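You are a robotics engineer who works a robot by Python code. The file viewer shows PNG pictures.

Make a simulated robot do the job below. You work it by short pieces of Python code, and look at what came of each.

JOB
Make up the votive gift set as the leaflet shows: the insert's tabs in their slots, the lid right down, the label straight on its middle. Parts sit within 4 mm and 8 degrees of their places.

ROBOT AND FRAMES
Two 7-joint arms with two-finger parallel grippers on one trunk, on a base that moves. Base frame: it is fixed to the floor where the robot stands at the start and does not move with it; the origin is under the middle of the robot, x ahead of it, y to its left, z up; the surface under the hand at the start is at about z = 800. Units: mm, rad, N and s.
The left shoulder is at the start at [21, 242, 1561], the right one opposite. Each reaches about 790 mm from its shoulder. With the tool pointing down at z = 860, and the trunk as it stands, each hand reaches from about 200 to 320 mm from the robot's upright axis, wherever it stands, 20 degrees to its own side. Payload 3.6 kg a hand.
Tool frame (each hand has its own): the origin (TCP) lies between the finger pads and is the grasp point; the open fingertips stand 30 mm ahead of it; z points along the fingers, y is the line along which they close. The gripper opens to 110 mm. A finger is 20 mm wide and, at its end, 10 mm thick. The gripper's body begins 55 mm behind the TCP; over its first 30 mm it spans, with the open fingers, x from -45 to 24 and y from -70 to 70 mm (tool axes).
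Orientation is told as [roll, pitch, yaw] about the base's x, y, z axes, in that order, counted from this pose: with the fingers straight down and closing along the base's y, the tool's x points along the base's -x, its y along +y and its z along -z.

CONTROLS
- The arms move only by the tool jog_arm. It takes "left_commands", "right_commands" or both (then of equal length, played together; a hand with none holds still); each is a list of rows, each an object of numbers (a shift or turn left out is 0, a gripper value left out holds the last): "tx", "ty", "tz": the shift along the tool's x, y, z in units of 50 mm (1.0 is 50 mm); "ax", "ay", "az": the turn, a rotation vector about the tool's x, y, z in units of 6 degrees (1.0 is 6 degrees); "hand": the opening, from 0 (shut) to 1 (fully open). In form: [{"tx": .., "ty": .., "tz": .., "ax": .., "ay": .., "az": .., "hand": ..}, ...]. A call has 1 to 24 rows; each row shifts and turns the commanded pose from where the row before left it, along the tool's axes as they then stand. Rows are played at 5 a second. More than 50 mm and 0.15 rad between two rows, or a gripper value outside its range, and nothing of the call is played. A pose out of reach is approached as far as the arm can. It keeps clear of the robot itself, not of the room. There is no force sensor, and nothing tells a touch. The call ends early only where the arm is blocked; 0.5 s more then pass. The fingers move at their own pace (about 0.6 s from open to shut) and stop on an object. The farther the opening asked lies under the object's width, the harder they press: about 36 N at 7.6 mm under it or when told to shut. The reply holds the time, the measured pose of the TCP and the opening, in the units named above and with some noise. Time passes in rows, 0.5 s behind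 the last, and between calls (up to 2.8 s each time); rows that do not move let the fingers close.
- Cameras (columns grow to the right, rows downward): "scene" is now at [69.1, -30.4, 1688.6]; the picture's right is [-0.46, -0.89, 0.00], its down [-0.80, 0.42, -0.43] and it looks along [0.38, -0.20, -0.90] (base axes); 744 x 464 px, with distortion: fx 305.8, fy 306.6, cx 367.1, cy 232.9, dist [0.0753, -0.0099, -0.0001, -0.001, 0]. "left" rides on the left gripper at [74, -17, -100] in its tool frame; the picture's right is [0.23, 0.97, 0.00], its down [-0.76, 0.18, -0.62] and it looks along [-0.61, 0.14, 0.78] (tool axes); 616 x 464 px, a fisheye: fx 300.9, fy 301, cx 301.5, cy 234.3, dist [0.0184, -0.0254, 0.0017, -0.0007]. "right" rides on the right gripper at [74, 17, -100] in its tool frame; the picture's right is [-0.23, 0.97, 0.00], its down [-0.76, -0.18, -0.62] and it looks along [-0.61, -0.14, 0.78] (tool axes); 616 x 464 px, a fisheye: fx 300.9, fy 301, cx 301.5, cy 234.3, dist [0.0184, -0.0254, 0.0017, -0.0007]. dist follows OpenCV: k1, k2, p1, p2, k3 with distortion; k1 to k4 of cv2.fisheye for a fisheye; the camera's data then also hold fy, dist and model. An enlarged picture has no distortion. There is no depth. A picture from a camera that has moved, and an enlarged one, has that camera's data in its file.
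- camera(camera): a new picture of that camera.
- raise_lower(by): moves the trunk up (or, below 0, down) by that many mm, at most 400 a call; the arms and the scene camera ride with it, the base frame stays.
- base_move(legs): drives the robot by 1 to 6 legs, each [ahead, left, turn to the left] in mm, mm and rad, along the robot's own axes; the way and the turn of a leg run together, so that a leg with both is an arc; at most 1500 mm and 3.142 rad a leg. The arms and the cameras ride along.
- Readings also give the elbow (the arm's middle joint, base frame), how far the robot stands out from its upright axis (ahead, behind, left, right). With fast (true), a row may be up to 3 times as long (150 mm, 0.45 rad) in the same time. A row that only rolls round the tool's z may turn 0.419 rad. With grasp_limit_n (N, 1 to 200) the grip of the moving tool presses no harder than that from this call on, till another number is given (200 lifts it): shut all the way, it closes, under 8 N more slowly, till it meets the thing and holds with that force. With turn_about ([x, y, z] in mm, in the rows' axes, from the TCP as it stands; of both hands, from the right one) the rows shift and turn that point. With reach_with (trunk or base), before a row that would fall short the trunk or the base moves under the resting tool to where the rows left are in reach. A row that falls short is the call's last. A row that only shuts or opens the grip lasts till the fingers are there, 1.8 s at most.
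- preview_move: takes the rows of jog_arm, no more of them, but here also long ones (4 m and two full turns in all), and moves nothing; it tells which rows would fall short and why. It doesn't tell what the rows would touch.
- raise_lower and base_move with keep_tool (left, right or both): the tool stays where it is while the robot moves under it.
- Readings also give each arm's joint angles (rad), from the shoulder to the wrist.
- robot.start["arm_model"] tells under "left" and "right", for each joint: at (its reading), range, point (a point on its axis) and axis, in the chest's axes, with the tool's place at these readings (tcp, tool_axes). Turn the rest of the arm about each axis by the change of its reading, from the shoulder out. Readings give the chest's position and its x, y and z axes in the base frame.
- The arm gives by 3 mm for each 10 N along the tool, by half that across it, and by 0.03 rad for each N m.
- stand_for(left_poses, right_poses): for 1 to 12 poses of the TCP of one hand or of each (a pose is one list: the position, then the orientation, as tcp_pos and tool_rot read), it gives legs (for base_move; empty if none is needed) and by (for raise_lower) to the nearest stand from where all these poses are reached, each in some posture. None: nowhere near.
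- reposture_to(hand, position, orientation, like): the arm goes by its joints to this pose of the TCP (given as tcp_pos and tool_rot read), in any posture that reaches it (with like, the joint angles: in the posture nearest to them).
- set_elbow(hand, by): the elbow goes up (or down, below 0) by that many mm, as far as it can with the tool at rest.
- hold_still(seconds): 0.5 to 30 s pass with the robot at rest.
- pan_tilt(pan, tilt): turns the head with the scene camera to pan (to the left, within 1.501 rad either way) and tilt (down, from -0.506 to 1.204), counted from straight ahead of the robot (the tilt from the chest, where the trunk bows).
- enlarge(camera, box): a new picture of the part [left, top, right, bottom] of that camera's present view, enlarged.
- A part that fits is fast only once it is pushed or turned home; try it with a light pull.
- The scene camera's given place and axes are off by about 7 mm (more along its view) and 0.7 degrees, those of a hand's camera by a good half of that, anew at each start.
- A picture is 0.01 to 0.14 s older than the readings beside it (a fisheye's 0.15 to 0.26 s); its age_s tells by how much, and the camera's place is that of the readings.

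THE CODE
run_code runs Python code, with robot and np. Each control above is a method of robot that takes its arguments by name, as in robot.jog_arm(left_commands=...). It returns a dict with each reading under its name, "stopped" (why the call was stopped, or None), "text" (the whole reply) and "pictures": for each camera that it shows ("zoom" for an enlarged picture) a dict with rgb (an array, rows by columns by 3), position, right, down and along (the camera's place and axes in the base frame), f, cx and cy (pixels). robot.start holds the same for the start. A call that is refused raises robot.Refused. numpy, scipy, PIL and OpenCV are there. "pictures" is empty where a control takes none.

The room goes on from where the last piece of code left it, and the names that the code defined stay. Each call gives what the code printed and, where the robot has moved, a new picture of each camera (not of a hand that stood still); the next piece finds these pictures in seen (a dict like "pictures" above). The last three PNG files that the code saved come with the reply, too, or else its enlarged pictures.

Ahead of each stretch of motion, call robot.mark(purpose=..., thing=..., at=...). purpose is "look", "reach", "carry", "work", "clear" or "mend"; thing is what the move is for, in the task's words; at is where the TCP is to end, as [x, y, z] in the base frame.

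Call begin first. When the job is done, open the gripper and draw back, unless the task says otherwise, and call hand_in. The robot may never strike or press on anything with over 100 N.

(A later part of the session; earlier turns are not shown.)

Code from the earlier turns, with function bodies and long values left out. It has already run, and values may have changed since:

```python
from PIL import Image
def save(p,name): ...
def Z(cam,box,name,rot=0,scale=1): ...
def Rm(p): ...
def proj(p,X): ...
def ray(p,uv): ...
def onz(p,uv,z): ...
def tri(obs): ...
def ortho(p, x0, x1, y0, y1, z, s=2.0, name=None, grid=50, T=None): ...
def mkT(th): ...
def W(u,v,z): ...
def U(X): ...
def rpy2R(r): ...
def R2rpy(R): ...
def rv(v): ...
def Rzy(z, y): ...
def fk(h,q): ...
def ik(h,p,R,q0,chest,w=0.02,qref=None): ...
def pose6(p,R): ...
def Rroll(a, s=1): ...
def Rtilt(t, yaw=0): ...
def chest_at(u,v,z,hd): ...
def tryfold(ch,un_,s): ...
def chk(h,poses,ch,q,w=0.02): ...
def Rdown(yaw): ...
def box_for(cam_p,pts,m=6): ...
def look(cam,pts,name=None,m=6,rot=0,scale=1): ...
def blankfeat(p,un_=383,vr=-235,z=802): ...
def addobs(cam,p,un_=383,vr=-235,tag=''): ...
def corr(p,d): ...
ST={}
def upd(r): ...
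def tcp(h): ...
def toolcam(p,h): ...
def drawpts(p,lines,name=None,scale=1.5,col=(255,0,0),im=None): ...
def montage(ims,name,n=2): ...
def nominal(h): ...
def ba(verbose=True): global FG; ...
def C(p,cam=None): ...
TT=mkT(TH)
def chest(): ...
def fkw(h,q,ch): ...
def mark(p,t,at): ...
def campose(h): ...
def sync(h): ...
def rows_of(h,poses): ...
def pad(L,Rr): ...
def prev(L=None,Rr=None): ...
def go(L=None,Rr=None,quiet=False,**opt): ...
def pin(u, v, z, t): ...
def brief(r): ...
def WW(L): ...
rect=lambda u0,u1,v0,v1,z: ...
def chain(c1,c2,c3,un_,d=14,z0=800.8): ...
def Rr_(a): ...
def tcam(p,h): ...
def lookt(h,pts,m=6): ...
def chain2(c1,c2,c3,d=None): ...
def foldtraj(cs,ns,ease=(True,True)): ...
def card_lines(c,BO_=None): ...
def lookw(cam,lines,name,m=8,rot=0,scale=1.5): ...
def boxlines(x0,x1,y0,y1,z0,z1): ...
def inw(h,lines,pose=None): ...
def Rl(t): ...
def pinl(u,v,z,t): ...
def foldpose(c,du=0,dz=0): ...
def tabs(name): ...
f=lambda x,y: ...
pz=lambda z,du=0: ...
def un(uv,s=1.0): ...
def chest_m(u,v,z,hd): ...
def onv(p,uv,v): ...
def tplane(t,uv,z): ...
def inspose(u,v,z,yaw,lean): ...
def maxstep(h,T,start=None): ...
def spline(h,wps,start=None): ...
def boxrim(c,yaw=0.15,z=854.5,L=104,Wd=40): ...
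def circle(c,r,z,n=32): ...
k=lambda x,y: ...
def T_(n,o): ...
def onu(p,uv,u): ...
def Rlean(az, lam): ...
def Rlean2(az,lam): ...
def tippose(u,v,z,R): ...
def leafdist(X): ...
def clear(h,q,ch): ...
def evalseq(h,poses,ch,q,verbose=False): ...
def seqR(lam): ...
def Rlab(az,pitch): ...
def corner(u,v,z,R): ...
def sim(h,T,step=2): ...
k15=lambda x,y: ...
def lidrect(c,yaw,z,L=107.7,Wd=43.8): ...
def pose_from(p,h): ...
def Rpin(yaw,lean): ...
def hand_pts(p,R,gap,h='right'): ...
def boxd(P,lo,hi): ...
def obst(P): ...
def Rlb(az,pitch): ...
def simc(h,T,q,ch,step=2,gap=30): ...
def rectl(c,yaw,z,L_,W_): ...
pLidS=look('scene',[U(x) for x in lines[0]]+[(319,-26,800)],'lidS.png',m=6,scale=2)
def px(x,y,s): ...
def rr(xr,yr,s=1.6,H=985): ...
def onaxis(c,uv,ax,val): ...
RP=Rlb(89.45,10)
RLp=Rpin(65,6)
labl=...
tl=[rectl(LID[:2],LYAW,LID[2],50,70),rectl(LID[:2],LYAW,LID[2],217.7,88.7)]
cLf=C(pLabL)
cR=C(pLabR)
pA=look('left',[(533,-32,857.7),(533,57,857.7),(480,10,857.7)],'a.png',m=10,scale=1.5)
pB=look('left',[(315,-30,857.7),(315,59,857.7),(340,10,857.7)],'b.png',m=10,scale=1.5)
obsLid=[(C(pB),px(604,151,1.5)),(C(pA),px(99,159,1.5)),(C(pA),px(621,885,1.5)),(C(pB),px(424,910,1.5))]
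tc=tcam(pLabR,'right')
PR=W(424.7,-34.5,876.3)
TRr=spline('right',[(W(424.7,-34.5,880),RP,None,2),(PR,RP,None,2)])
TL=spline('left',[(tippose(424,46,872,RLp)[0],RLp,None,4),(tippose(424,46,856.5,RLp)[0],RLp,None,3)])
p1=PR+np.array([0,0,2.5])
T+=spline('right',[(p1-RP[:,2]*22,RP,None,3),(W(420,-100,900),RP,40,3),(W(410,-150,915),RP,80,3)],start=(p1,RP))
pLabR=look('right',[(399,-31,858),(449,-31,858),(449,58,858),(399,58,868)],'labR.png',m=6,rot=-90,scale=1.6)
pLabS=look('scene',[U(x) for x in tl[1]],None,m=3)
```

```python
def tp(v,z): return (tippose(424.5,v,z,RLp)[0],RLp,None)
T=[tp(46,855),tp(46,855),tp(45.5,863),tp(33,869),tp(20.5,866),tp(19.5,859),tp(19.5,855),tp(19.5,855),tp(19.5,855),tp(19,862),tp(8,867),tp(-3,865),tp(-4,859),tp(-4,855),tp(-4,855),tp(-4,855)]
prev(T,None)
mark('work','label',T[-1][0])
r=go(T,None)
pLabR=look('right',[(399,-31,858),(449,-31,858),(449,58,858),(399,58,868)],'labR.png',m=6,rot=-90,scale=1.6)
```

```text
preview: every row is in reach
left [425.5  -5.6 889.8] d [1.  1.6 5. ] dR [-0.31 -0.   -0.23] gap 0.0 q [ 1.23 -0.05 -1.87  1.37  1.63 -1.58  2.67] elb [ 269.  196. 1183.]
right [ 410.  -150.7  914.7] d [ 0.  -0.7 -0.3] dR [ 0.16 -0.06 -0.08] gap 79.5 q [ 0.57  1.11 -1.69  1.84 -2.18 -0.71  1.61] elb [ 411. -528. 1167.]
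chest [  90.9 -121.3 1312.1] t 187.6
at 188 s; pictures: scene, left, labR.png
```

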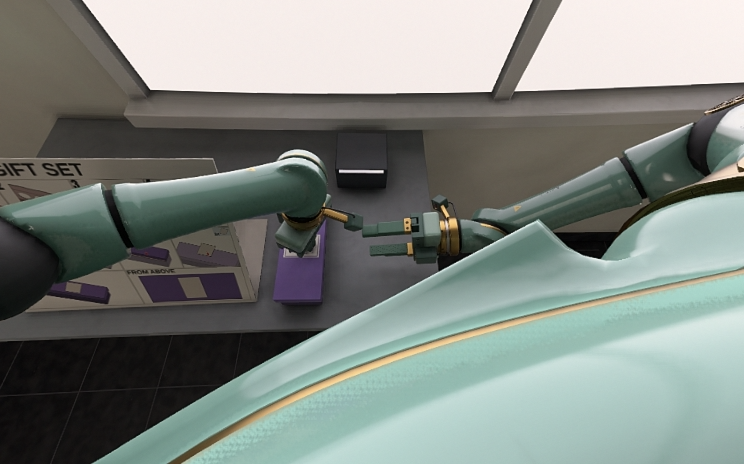

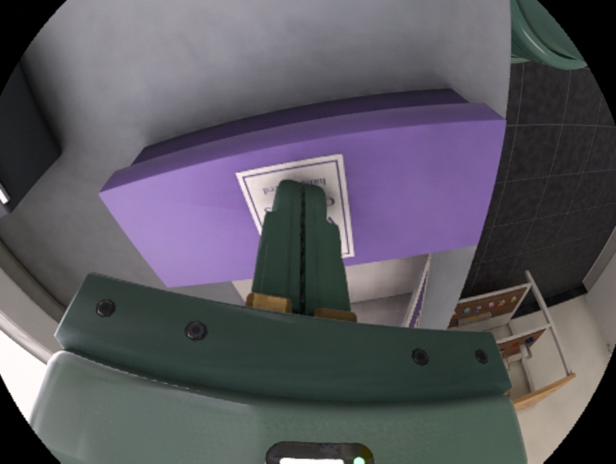

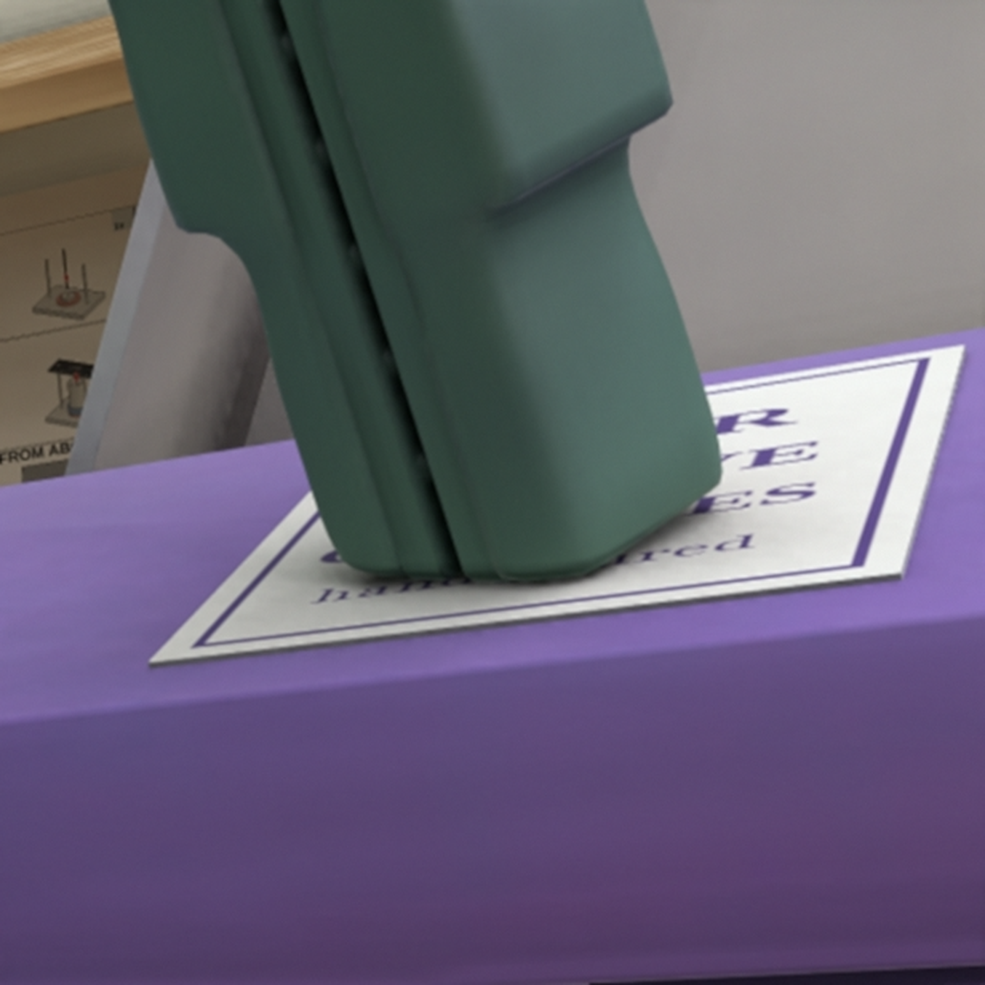

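```python
T=spline('left',[(tippose(424,-3,880,RLp)[0],RLp,None,3),(W(370,15,955),Rpin(58,5),50,4),(W(275,45,975),Rpin(45,2),80,5)])
simc('left',T,np.array(ST['left_joint angles']),chest(),3,gap=5); prev(T,None)
mark('clear','label',T[-1][0])
r=go(T,None)
pLabR=look('right',[(399,-31,858),(449,-31,858),(449,58,858),(399,58,868)],'labR.png',m=6,rot=-90,scale=1.6)
pLabS=look('scene',[U(x) for x in tl[1]]+[(319,-30,800)],'labS.png',m=5,scale=2)
```

```text
0 [424.  -7. 889.] [ 1.23 -0.05 -1.87  1.36  1.63 -1.58  2.67] err 0.0 leaf 70 elb [ 268.  193. 1183.] {'table': 58, 'box': 0, 'disp': 110, 'sill': 242}
3 [418.  -4. 921.] [ 1.3  -0.01 -1.86  1.48  1.7  -1.63  2.73] err 0.0 leaf 69 elb [ 271.  208. 1203.] {'table': 89, 'box': 31, 'disp': 122, 'sill': 248}
6 [370.  15. 955.] [ 1.38  0.13 -1.87  1.79  1.73 -1.67  2.78] err 0.0 leaf 70 elb [ 259.  253. 1227.] {'table': 123, 'box': 65, 'disp': 179, 'sill': 297}
9 [301.  37. 971.] [ 1.41  0.3  -1.9   2.11  1.67 -1.68  2.77] err 0.0 leaf 112 elb [ 229.  298. 1235.] {'table': 139, 'box': 81, 'disp': 239, 'sill': 369}
11 [275.  45. 975.] [ 1.41  0.37 -1.92  2.22  1.64 -1.68  2.75] err 0.0 leaf 131 elb [ 216.  313. 1236.] {'table': 143, 'box': 86, 'disp': 267, 'sill': 397}
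preview: every row is in reach
left [273.7  45.  974.4] d [-1.3 -0.  -0.6] dR [ 0.07  0.04 -0.03] gap 80.3 q [ 1.4   0.36 -1.92  2.22  1.64 -1.69  2.76] elb [ 216.  313. 1233.]
right [ 410.5 -150.4  914.7] d [ 0.5 -0.4 -0.3] dR [ 0.16 -0.06 -0.08] gap 79.5 q [ 0.57  1.11 -1.69  1.84 -2.18 -0.71  1.61] elb [ 411. -528. 1167.]
chest [  92.8 -120.2 1311.8] t 190.4
at 190 s; pictures: scene, left, labR.png, labS.png
```

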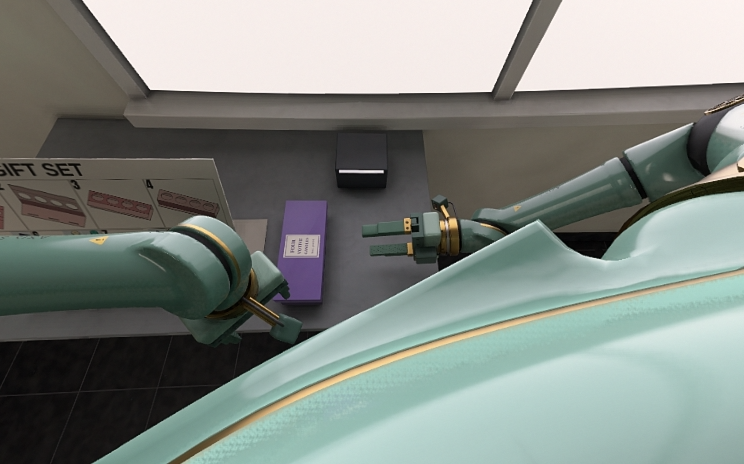

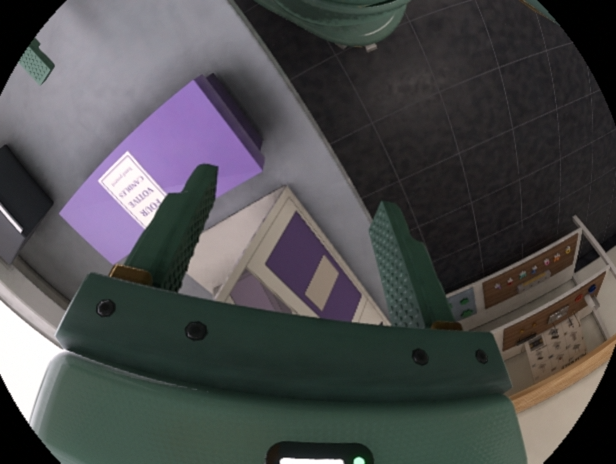

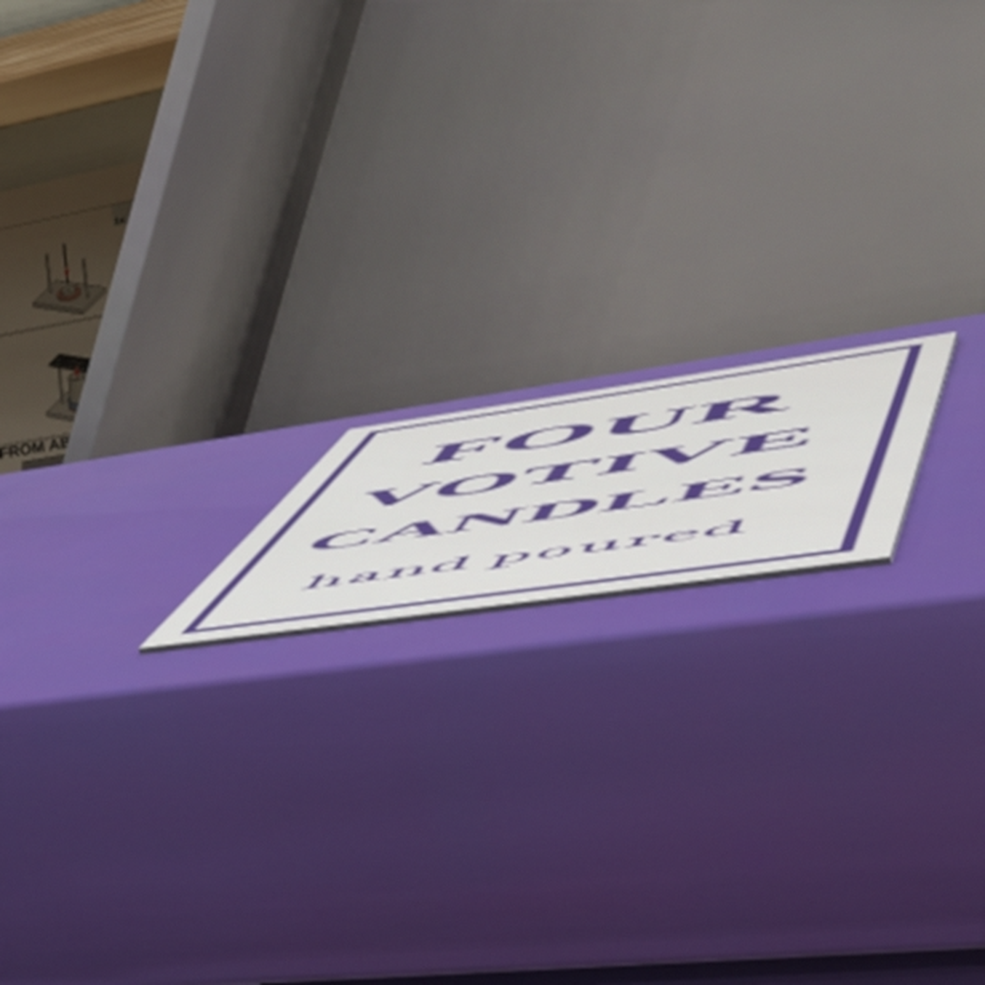

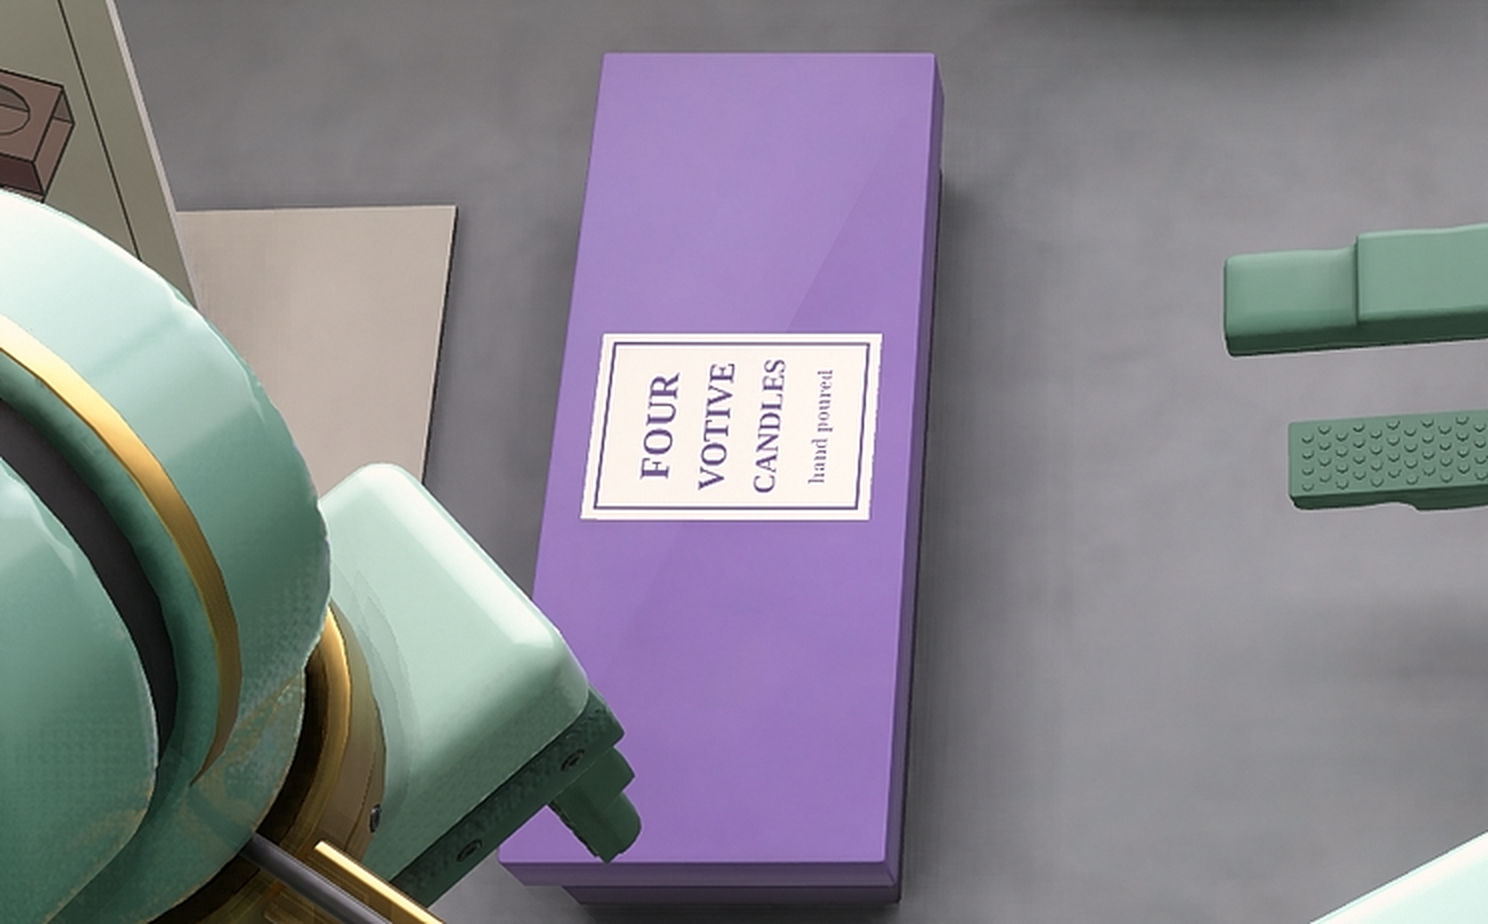

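```python
cS=C(pLabS)
Pl=np.array([U(onz(cS,px(*uv,2),857.7)) for uv in ((884,862),(935,53),(603,53),(498,861))])
Pb=np.array([U(onz(cS,px(*uv,2),858.3)) for uv in ((868,519),(882,334),(604,334),(581,519))])
def yawq(P): d=(P[1]-P[0])+(P[2]-P[3]); return np.degrees(np.arctan2(d[1],d[0]))
print('lid',Pl.mean(0).round(1),round(yawq(Pl),2),np.linalg.norm(np.roll(Pl,-1,0)-Pl,axis=1).round(1))
print('label',Pb.mean(0).round(1),round(yawq(Pb),2),np.linalg.norm(np.roll(Pb,-1,0)-Pb,axis=1).round(1))
print('box nearR now',U(onz(cS,px(901,901,2),800)).round(1),'before',U(onz(C(pLidS),px(885,894,2),800)).round(1))
c0=Pl.mean(0); yw=yawq(Pl)
ln=[rectl(c0[:2],yw,857.7,217.7,88.7),rectl(c0[:2],yw,835.3,217.7,88.7),rectl(c0[:2],yw,800,209,80.5)]
pa1=lookw('right',[ln[0][:2],ln[1][:2],ln[2][:2]],'sideR.png',m=4,rot=-90,scale=1.8)
pa2=lookw('left',[[ln[0][0],ln[0][3]],[ln[1][0],ln[1][3]],[ln[2][0],ln[2][3]]],'endL.png',m=8,scale=1.5)
pS=robot.camera(camera='scene')['pictures']['scene']; Image.fromarray(pS['rgb']).resize((1116,696),Image.LANCZOS).save('s.png')
```

```text
lid [424.1  10.4 857.7] -0.38 [218.1  88.8 217.6  88.8]
label [424.4  10.1 858.3] -0.57 [50.1 70.3 50.1 70.1]
box nearR now [318.8 -29.7 800. ] before [318.5 -26.2 800. ]
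at 190 s; pictures: sideR.png, endL.png, s.png
```

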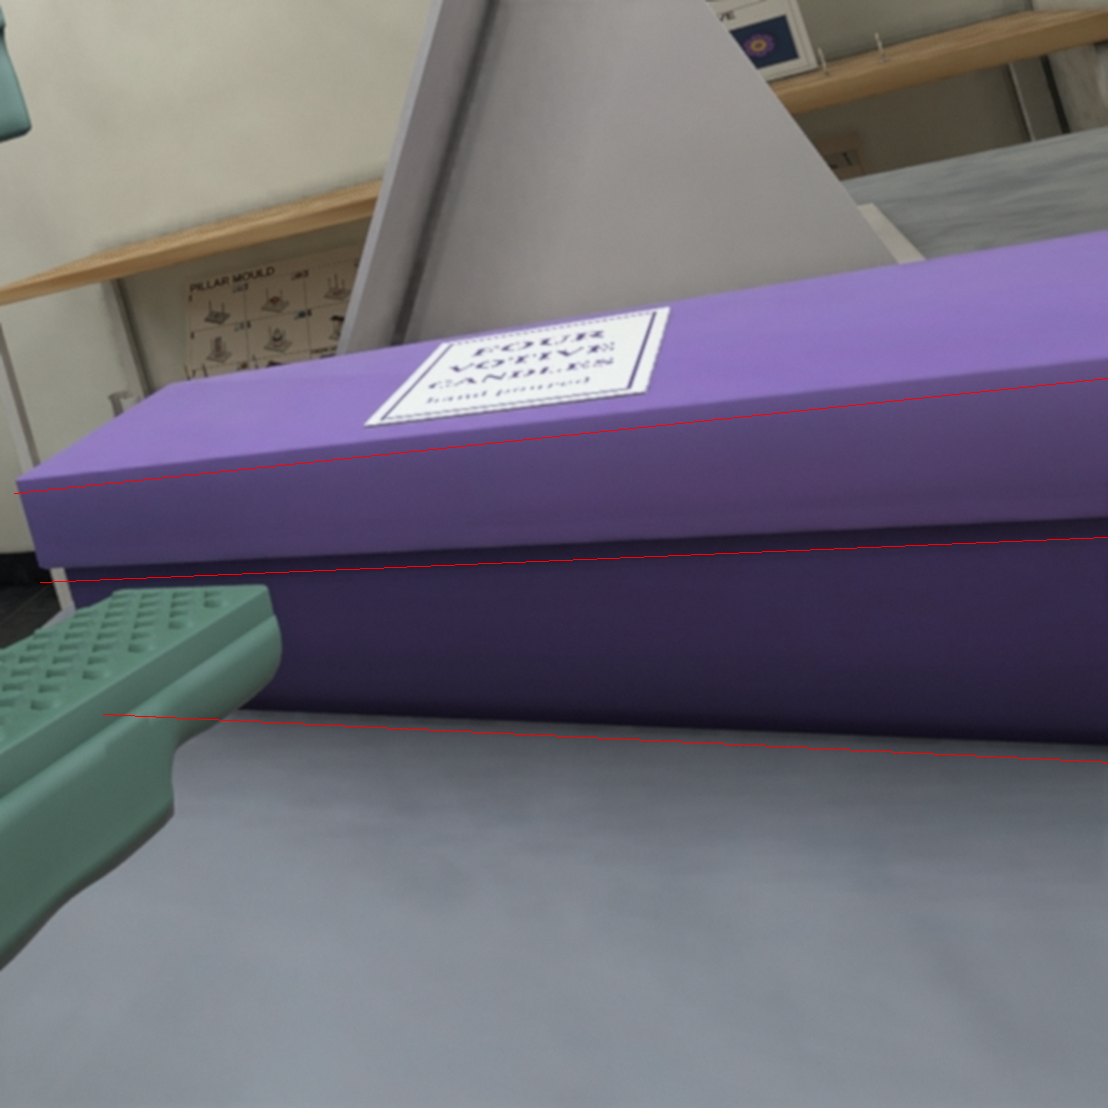

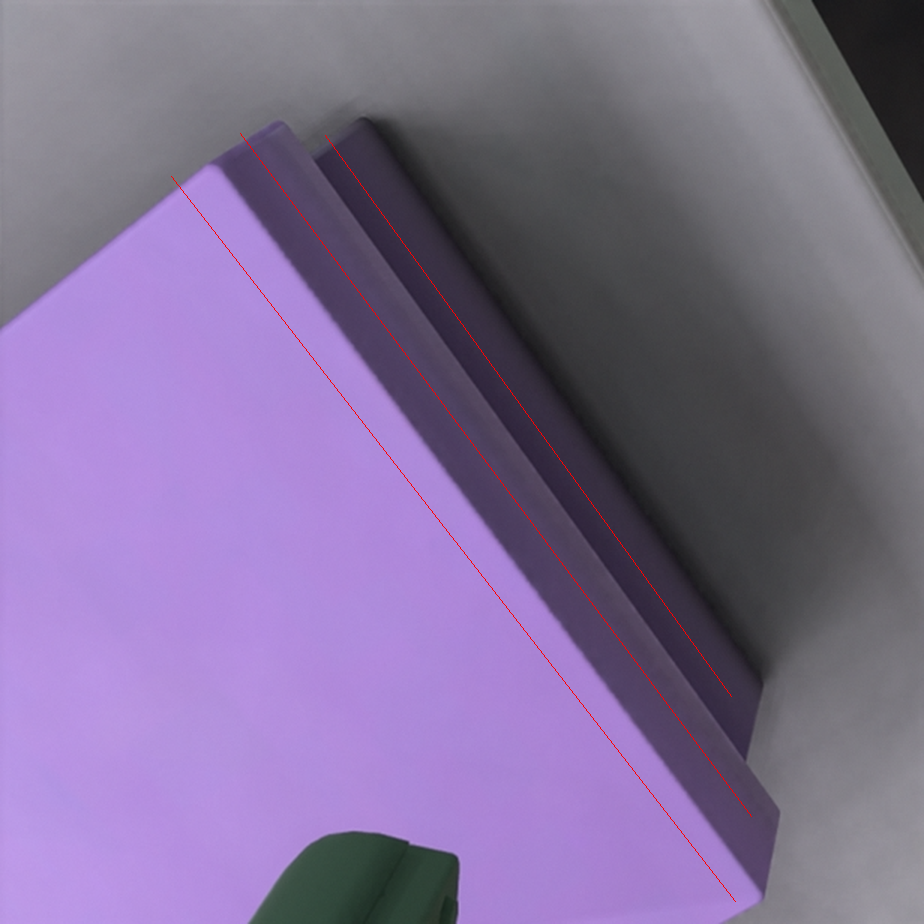

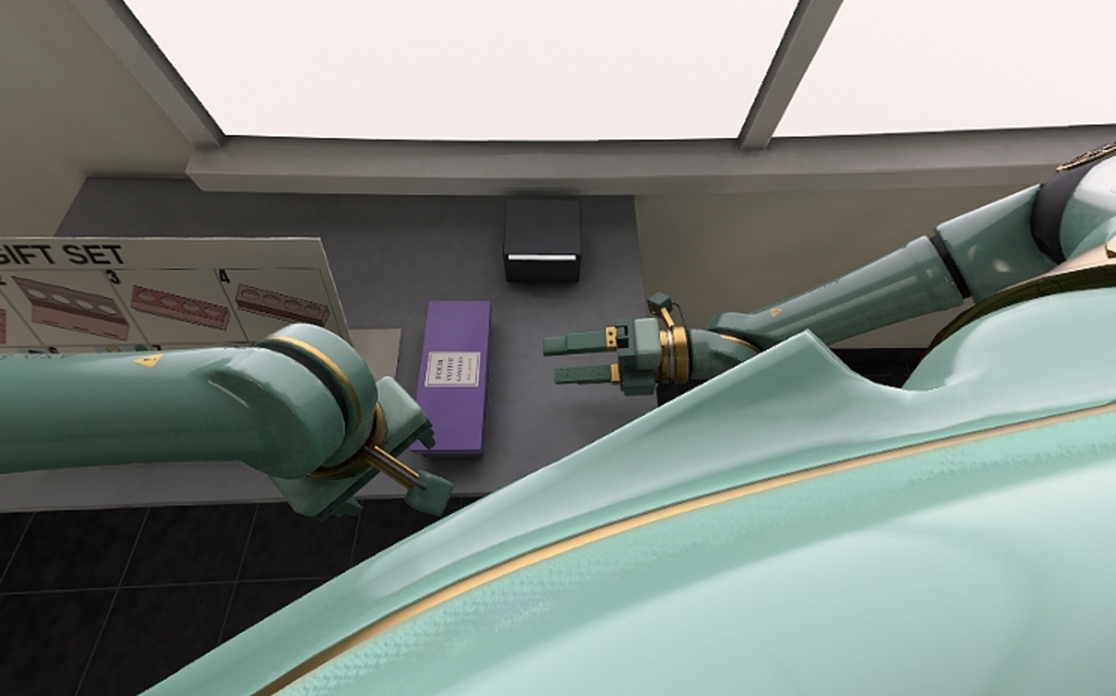

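```python
p_s=dict(robot.start['pictures']['scene']); p_s['cam']='scene'
I1=ortho(C(p_s),260,720,-280,160,854.7,1.6,None,50,T=TT)
pS['cam']='scene'
I2=ortho(C(pS),260,720,-280,160,857.7,1.6,None,50,T=TT)
im=Image.new('RGB',(I1.width*2,I1.height)); im.paste(I1,(0,0)); im.paste(I2,(I1.width,0)); im.save('cmp.png')
print(ST['left_finger_gap'],ST['right_finger_gap'])
```

```text
80.3 79.5
at 190 s; pictures: cmp.png
```

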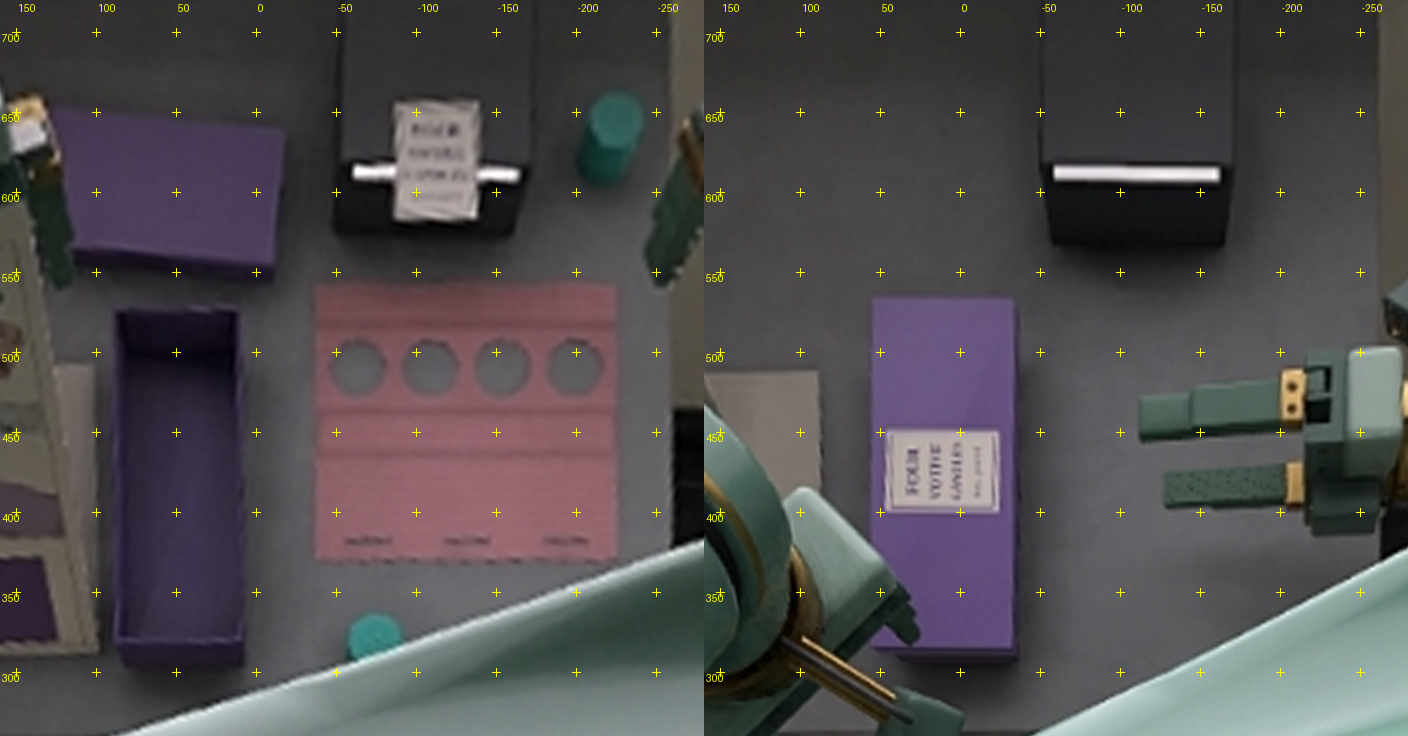

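Request:
hand_in()

```text
Handed in.
```

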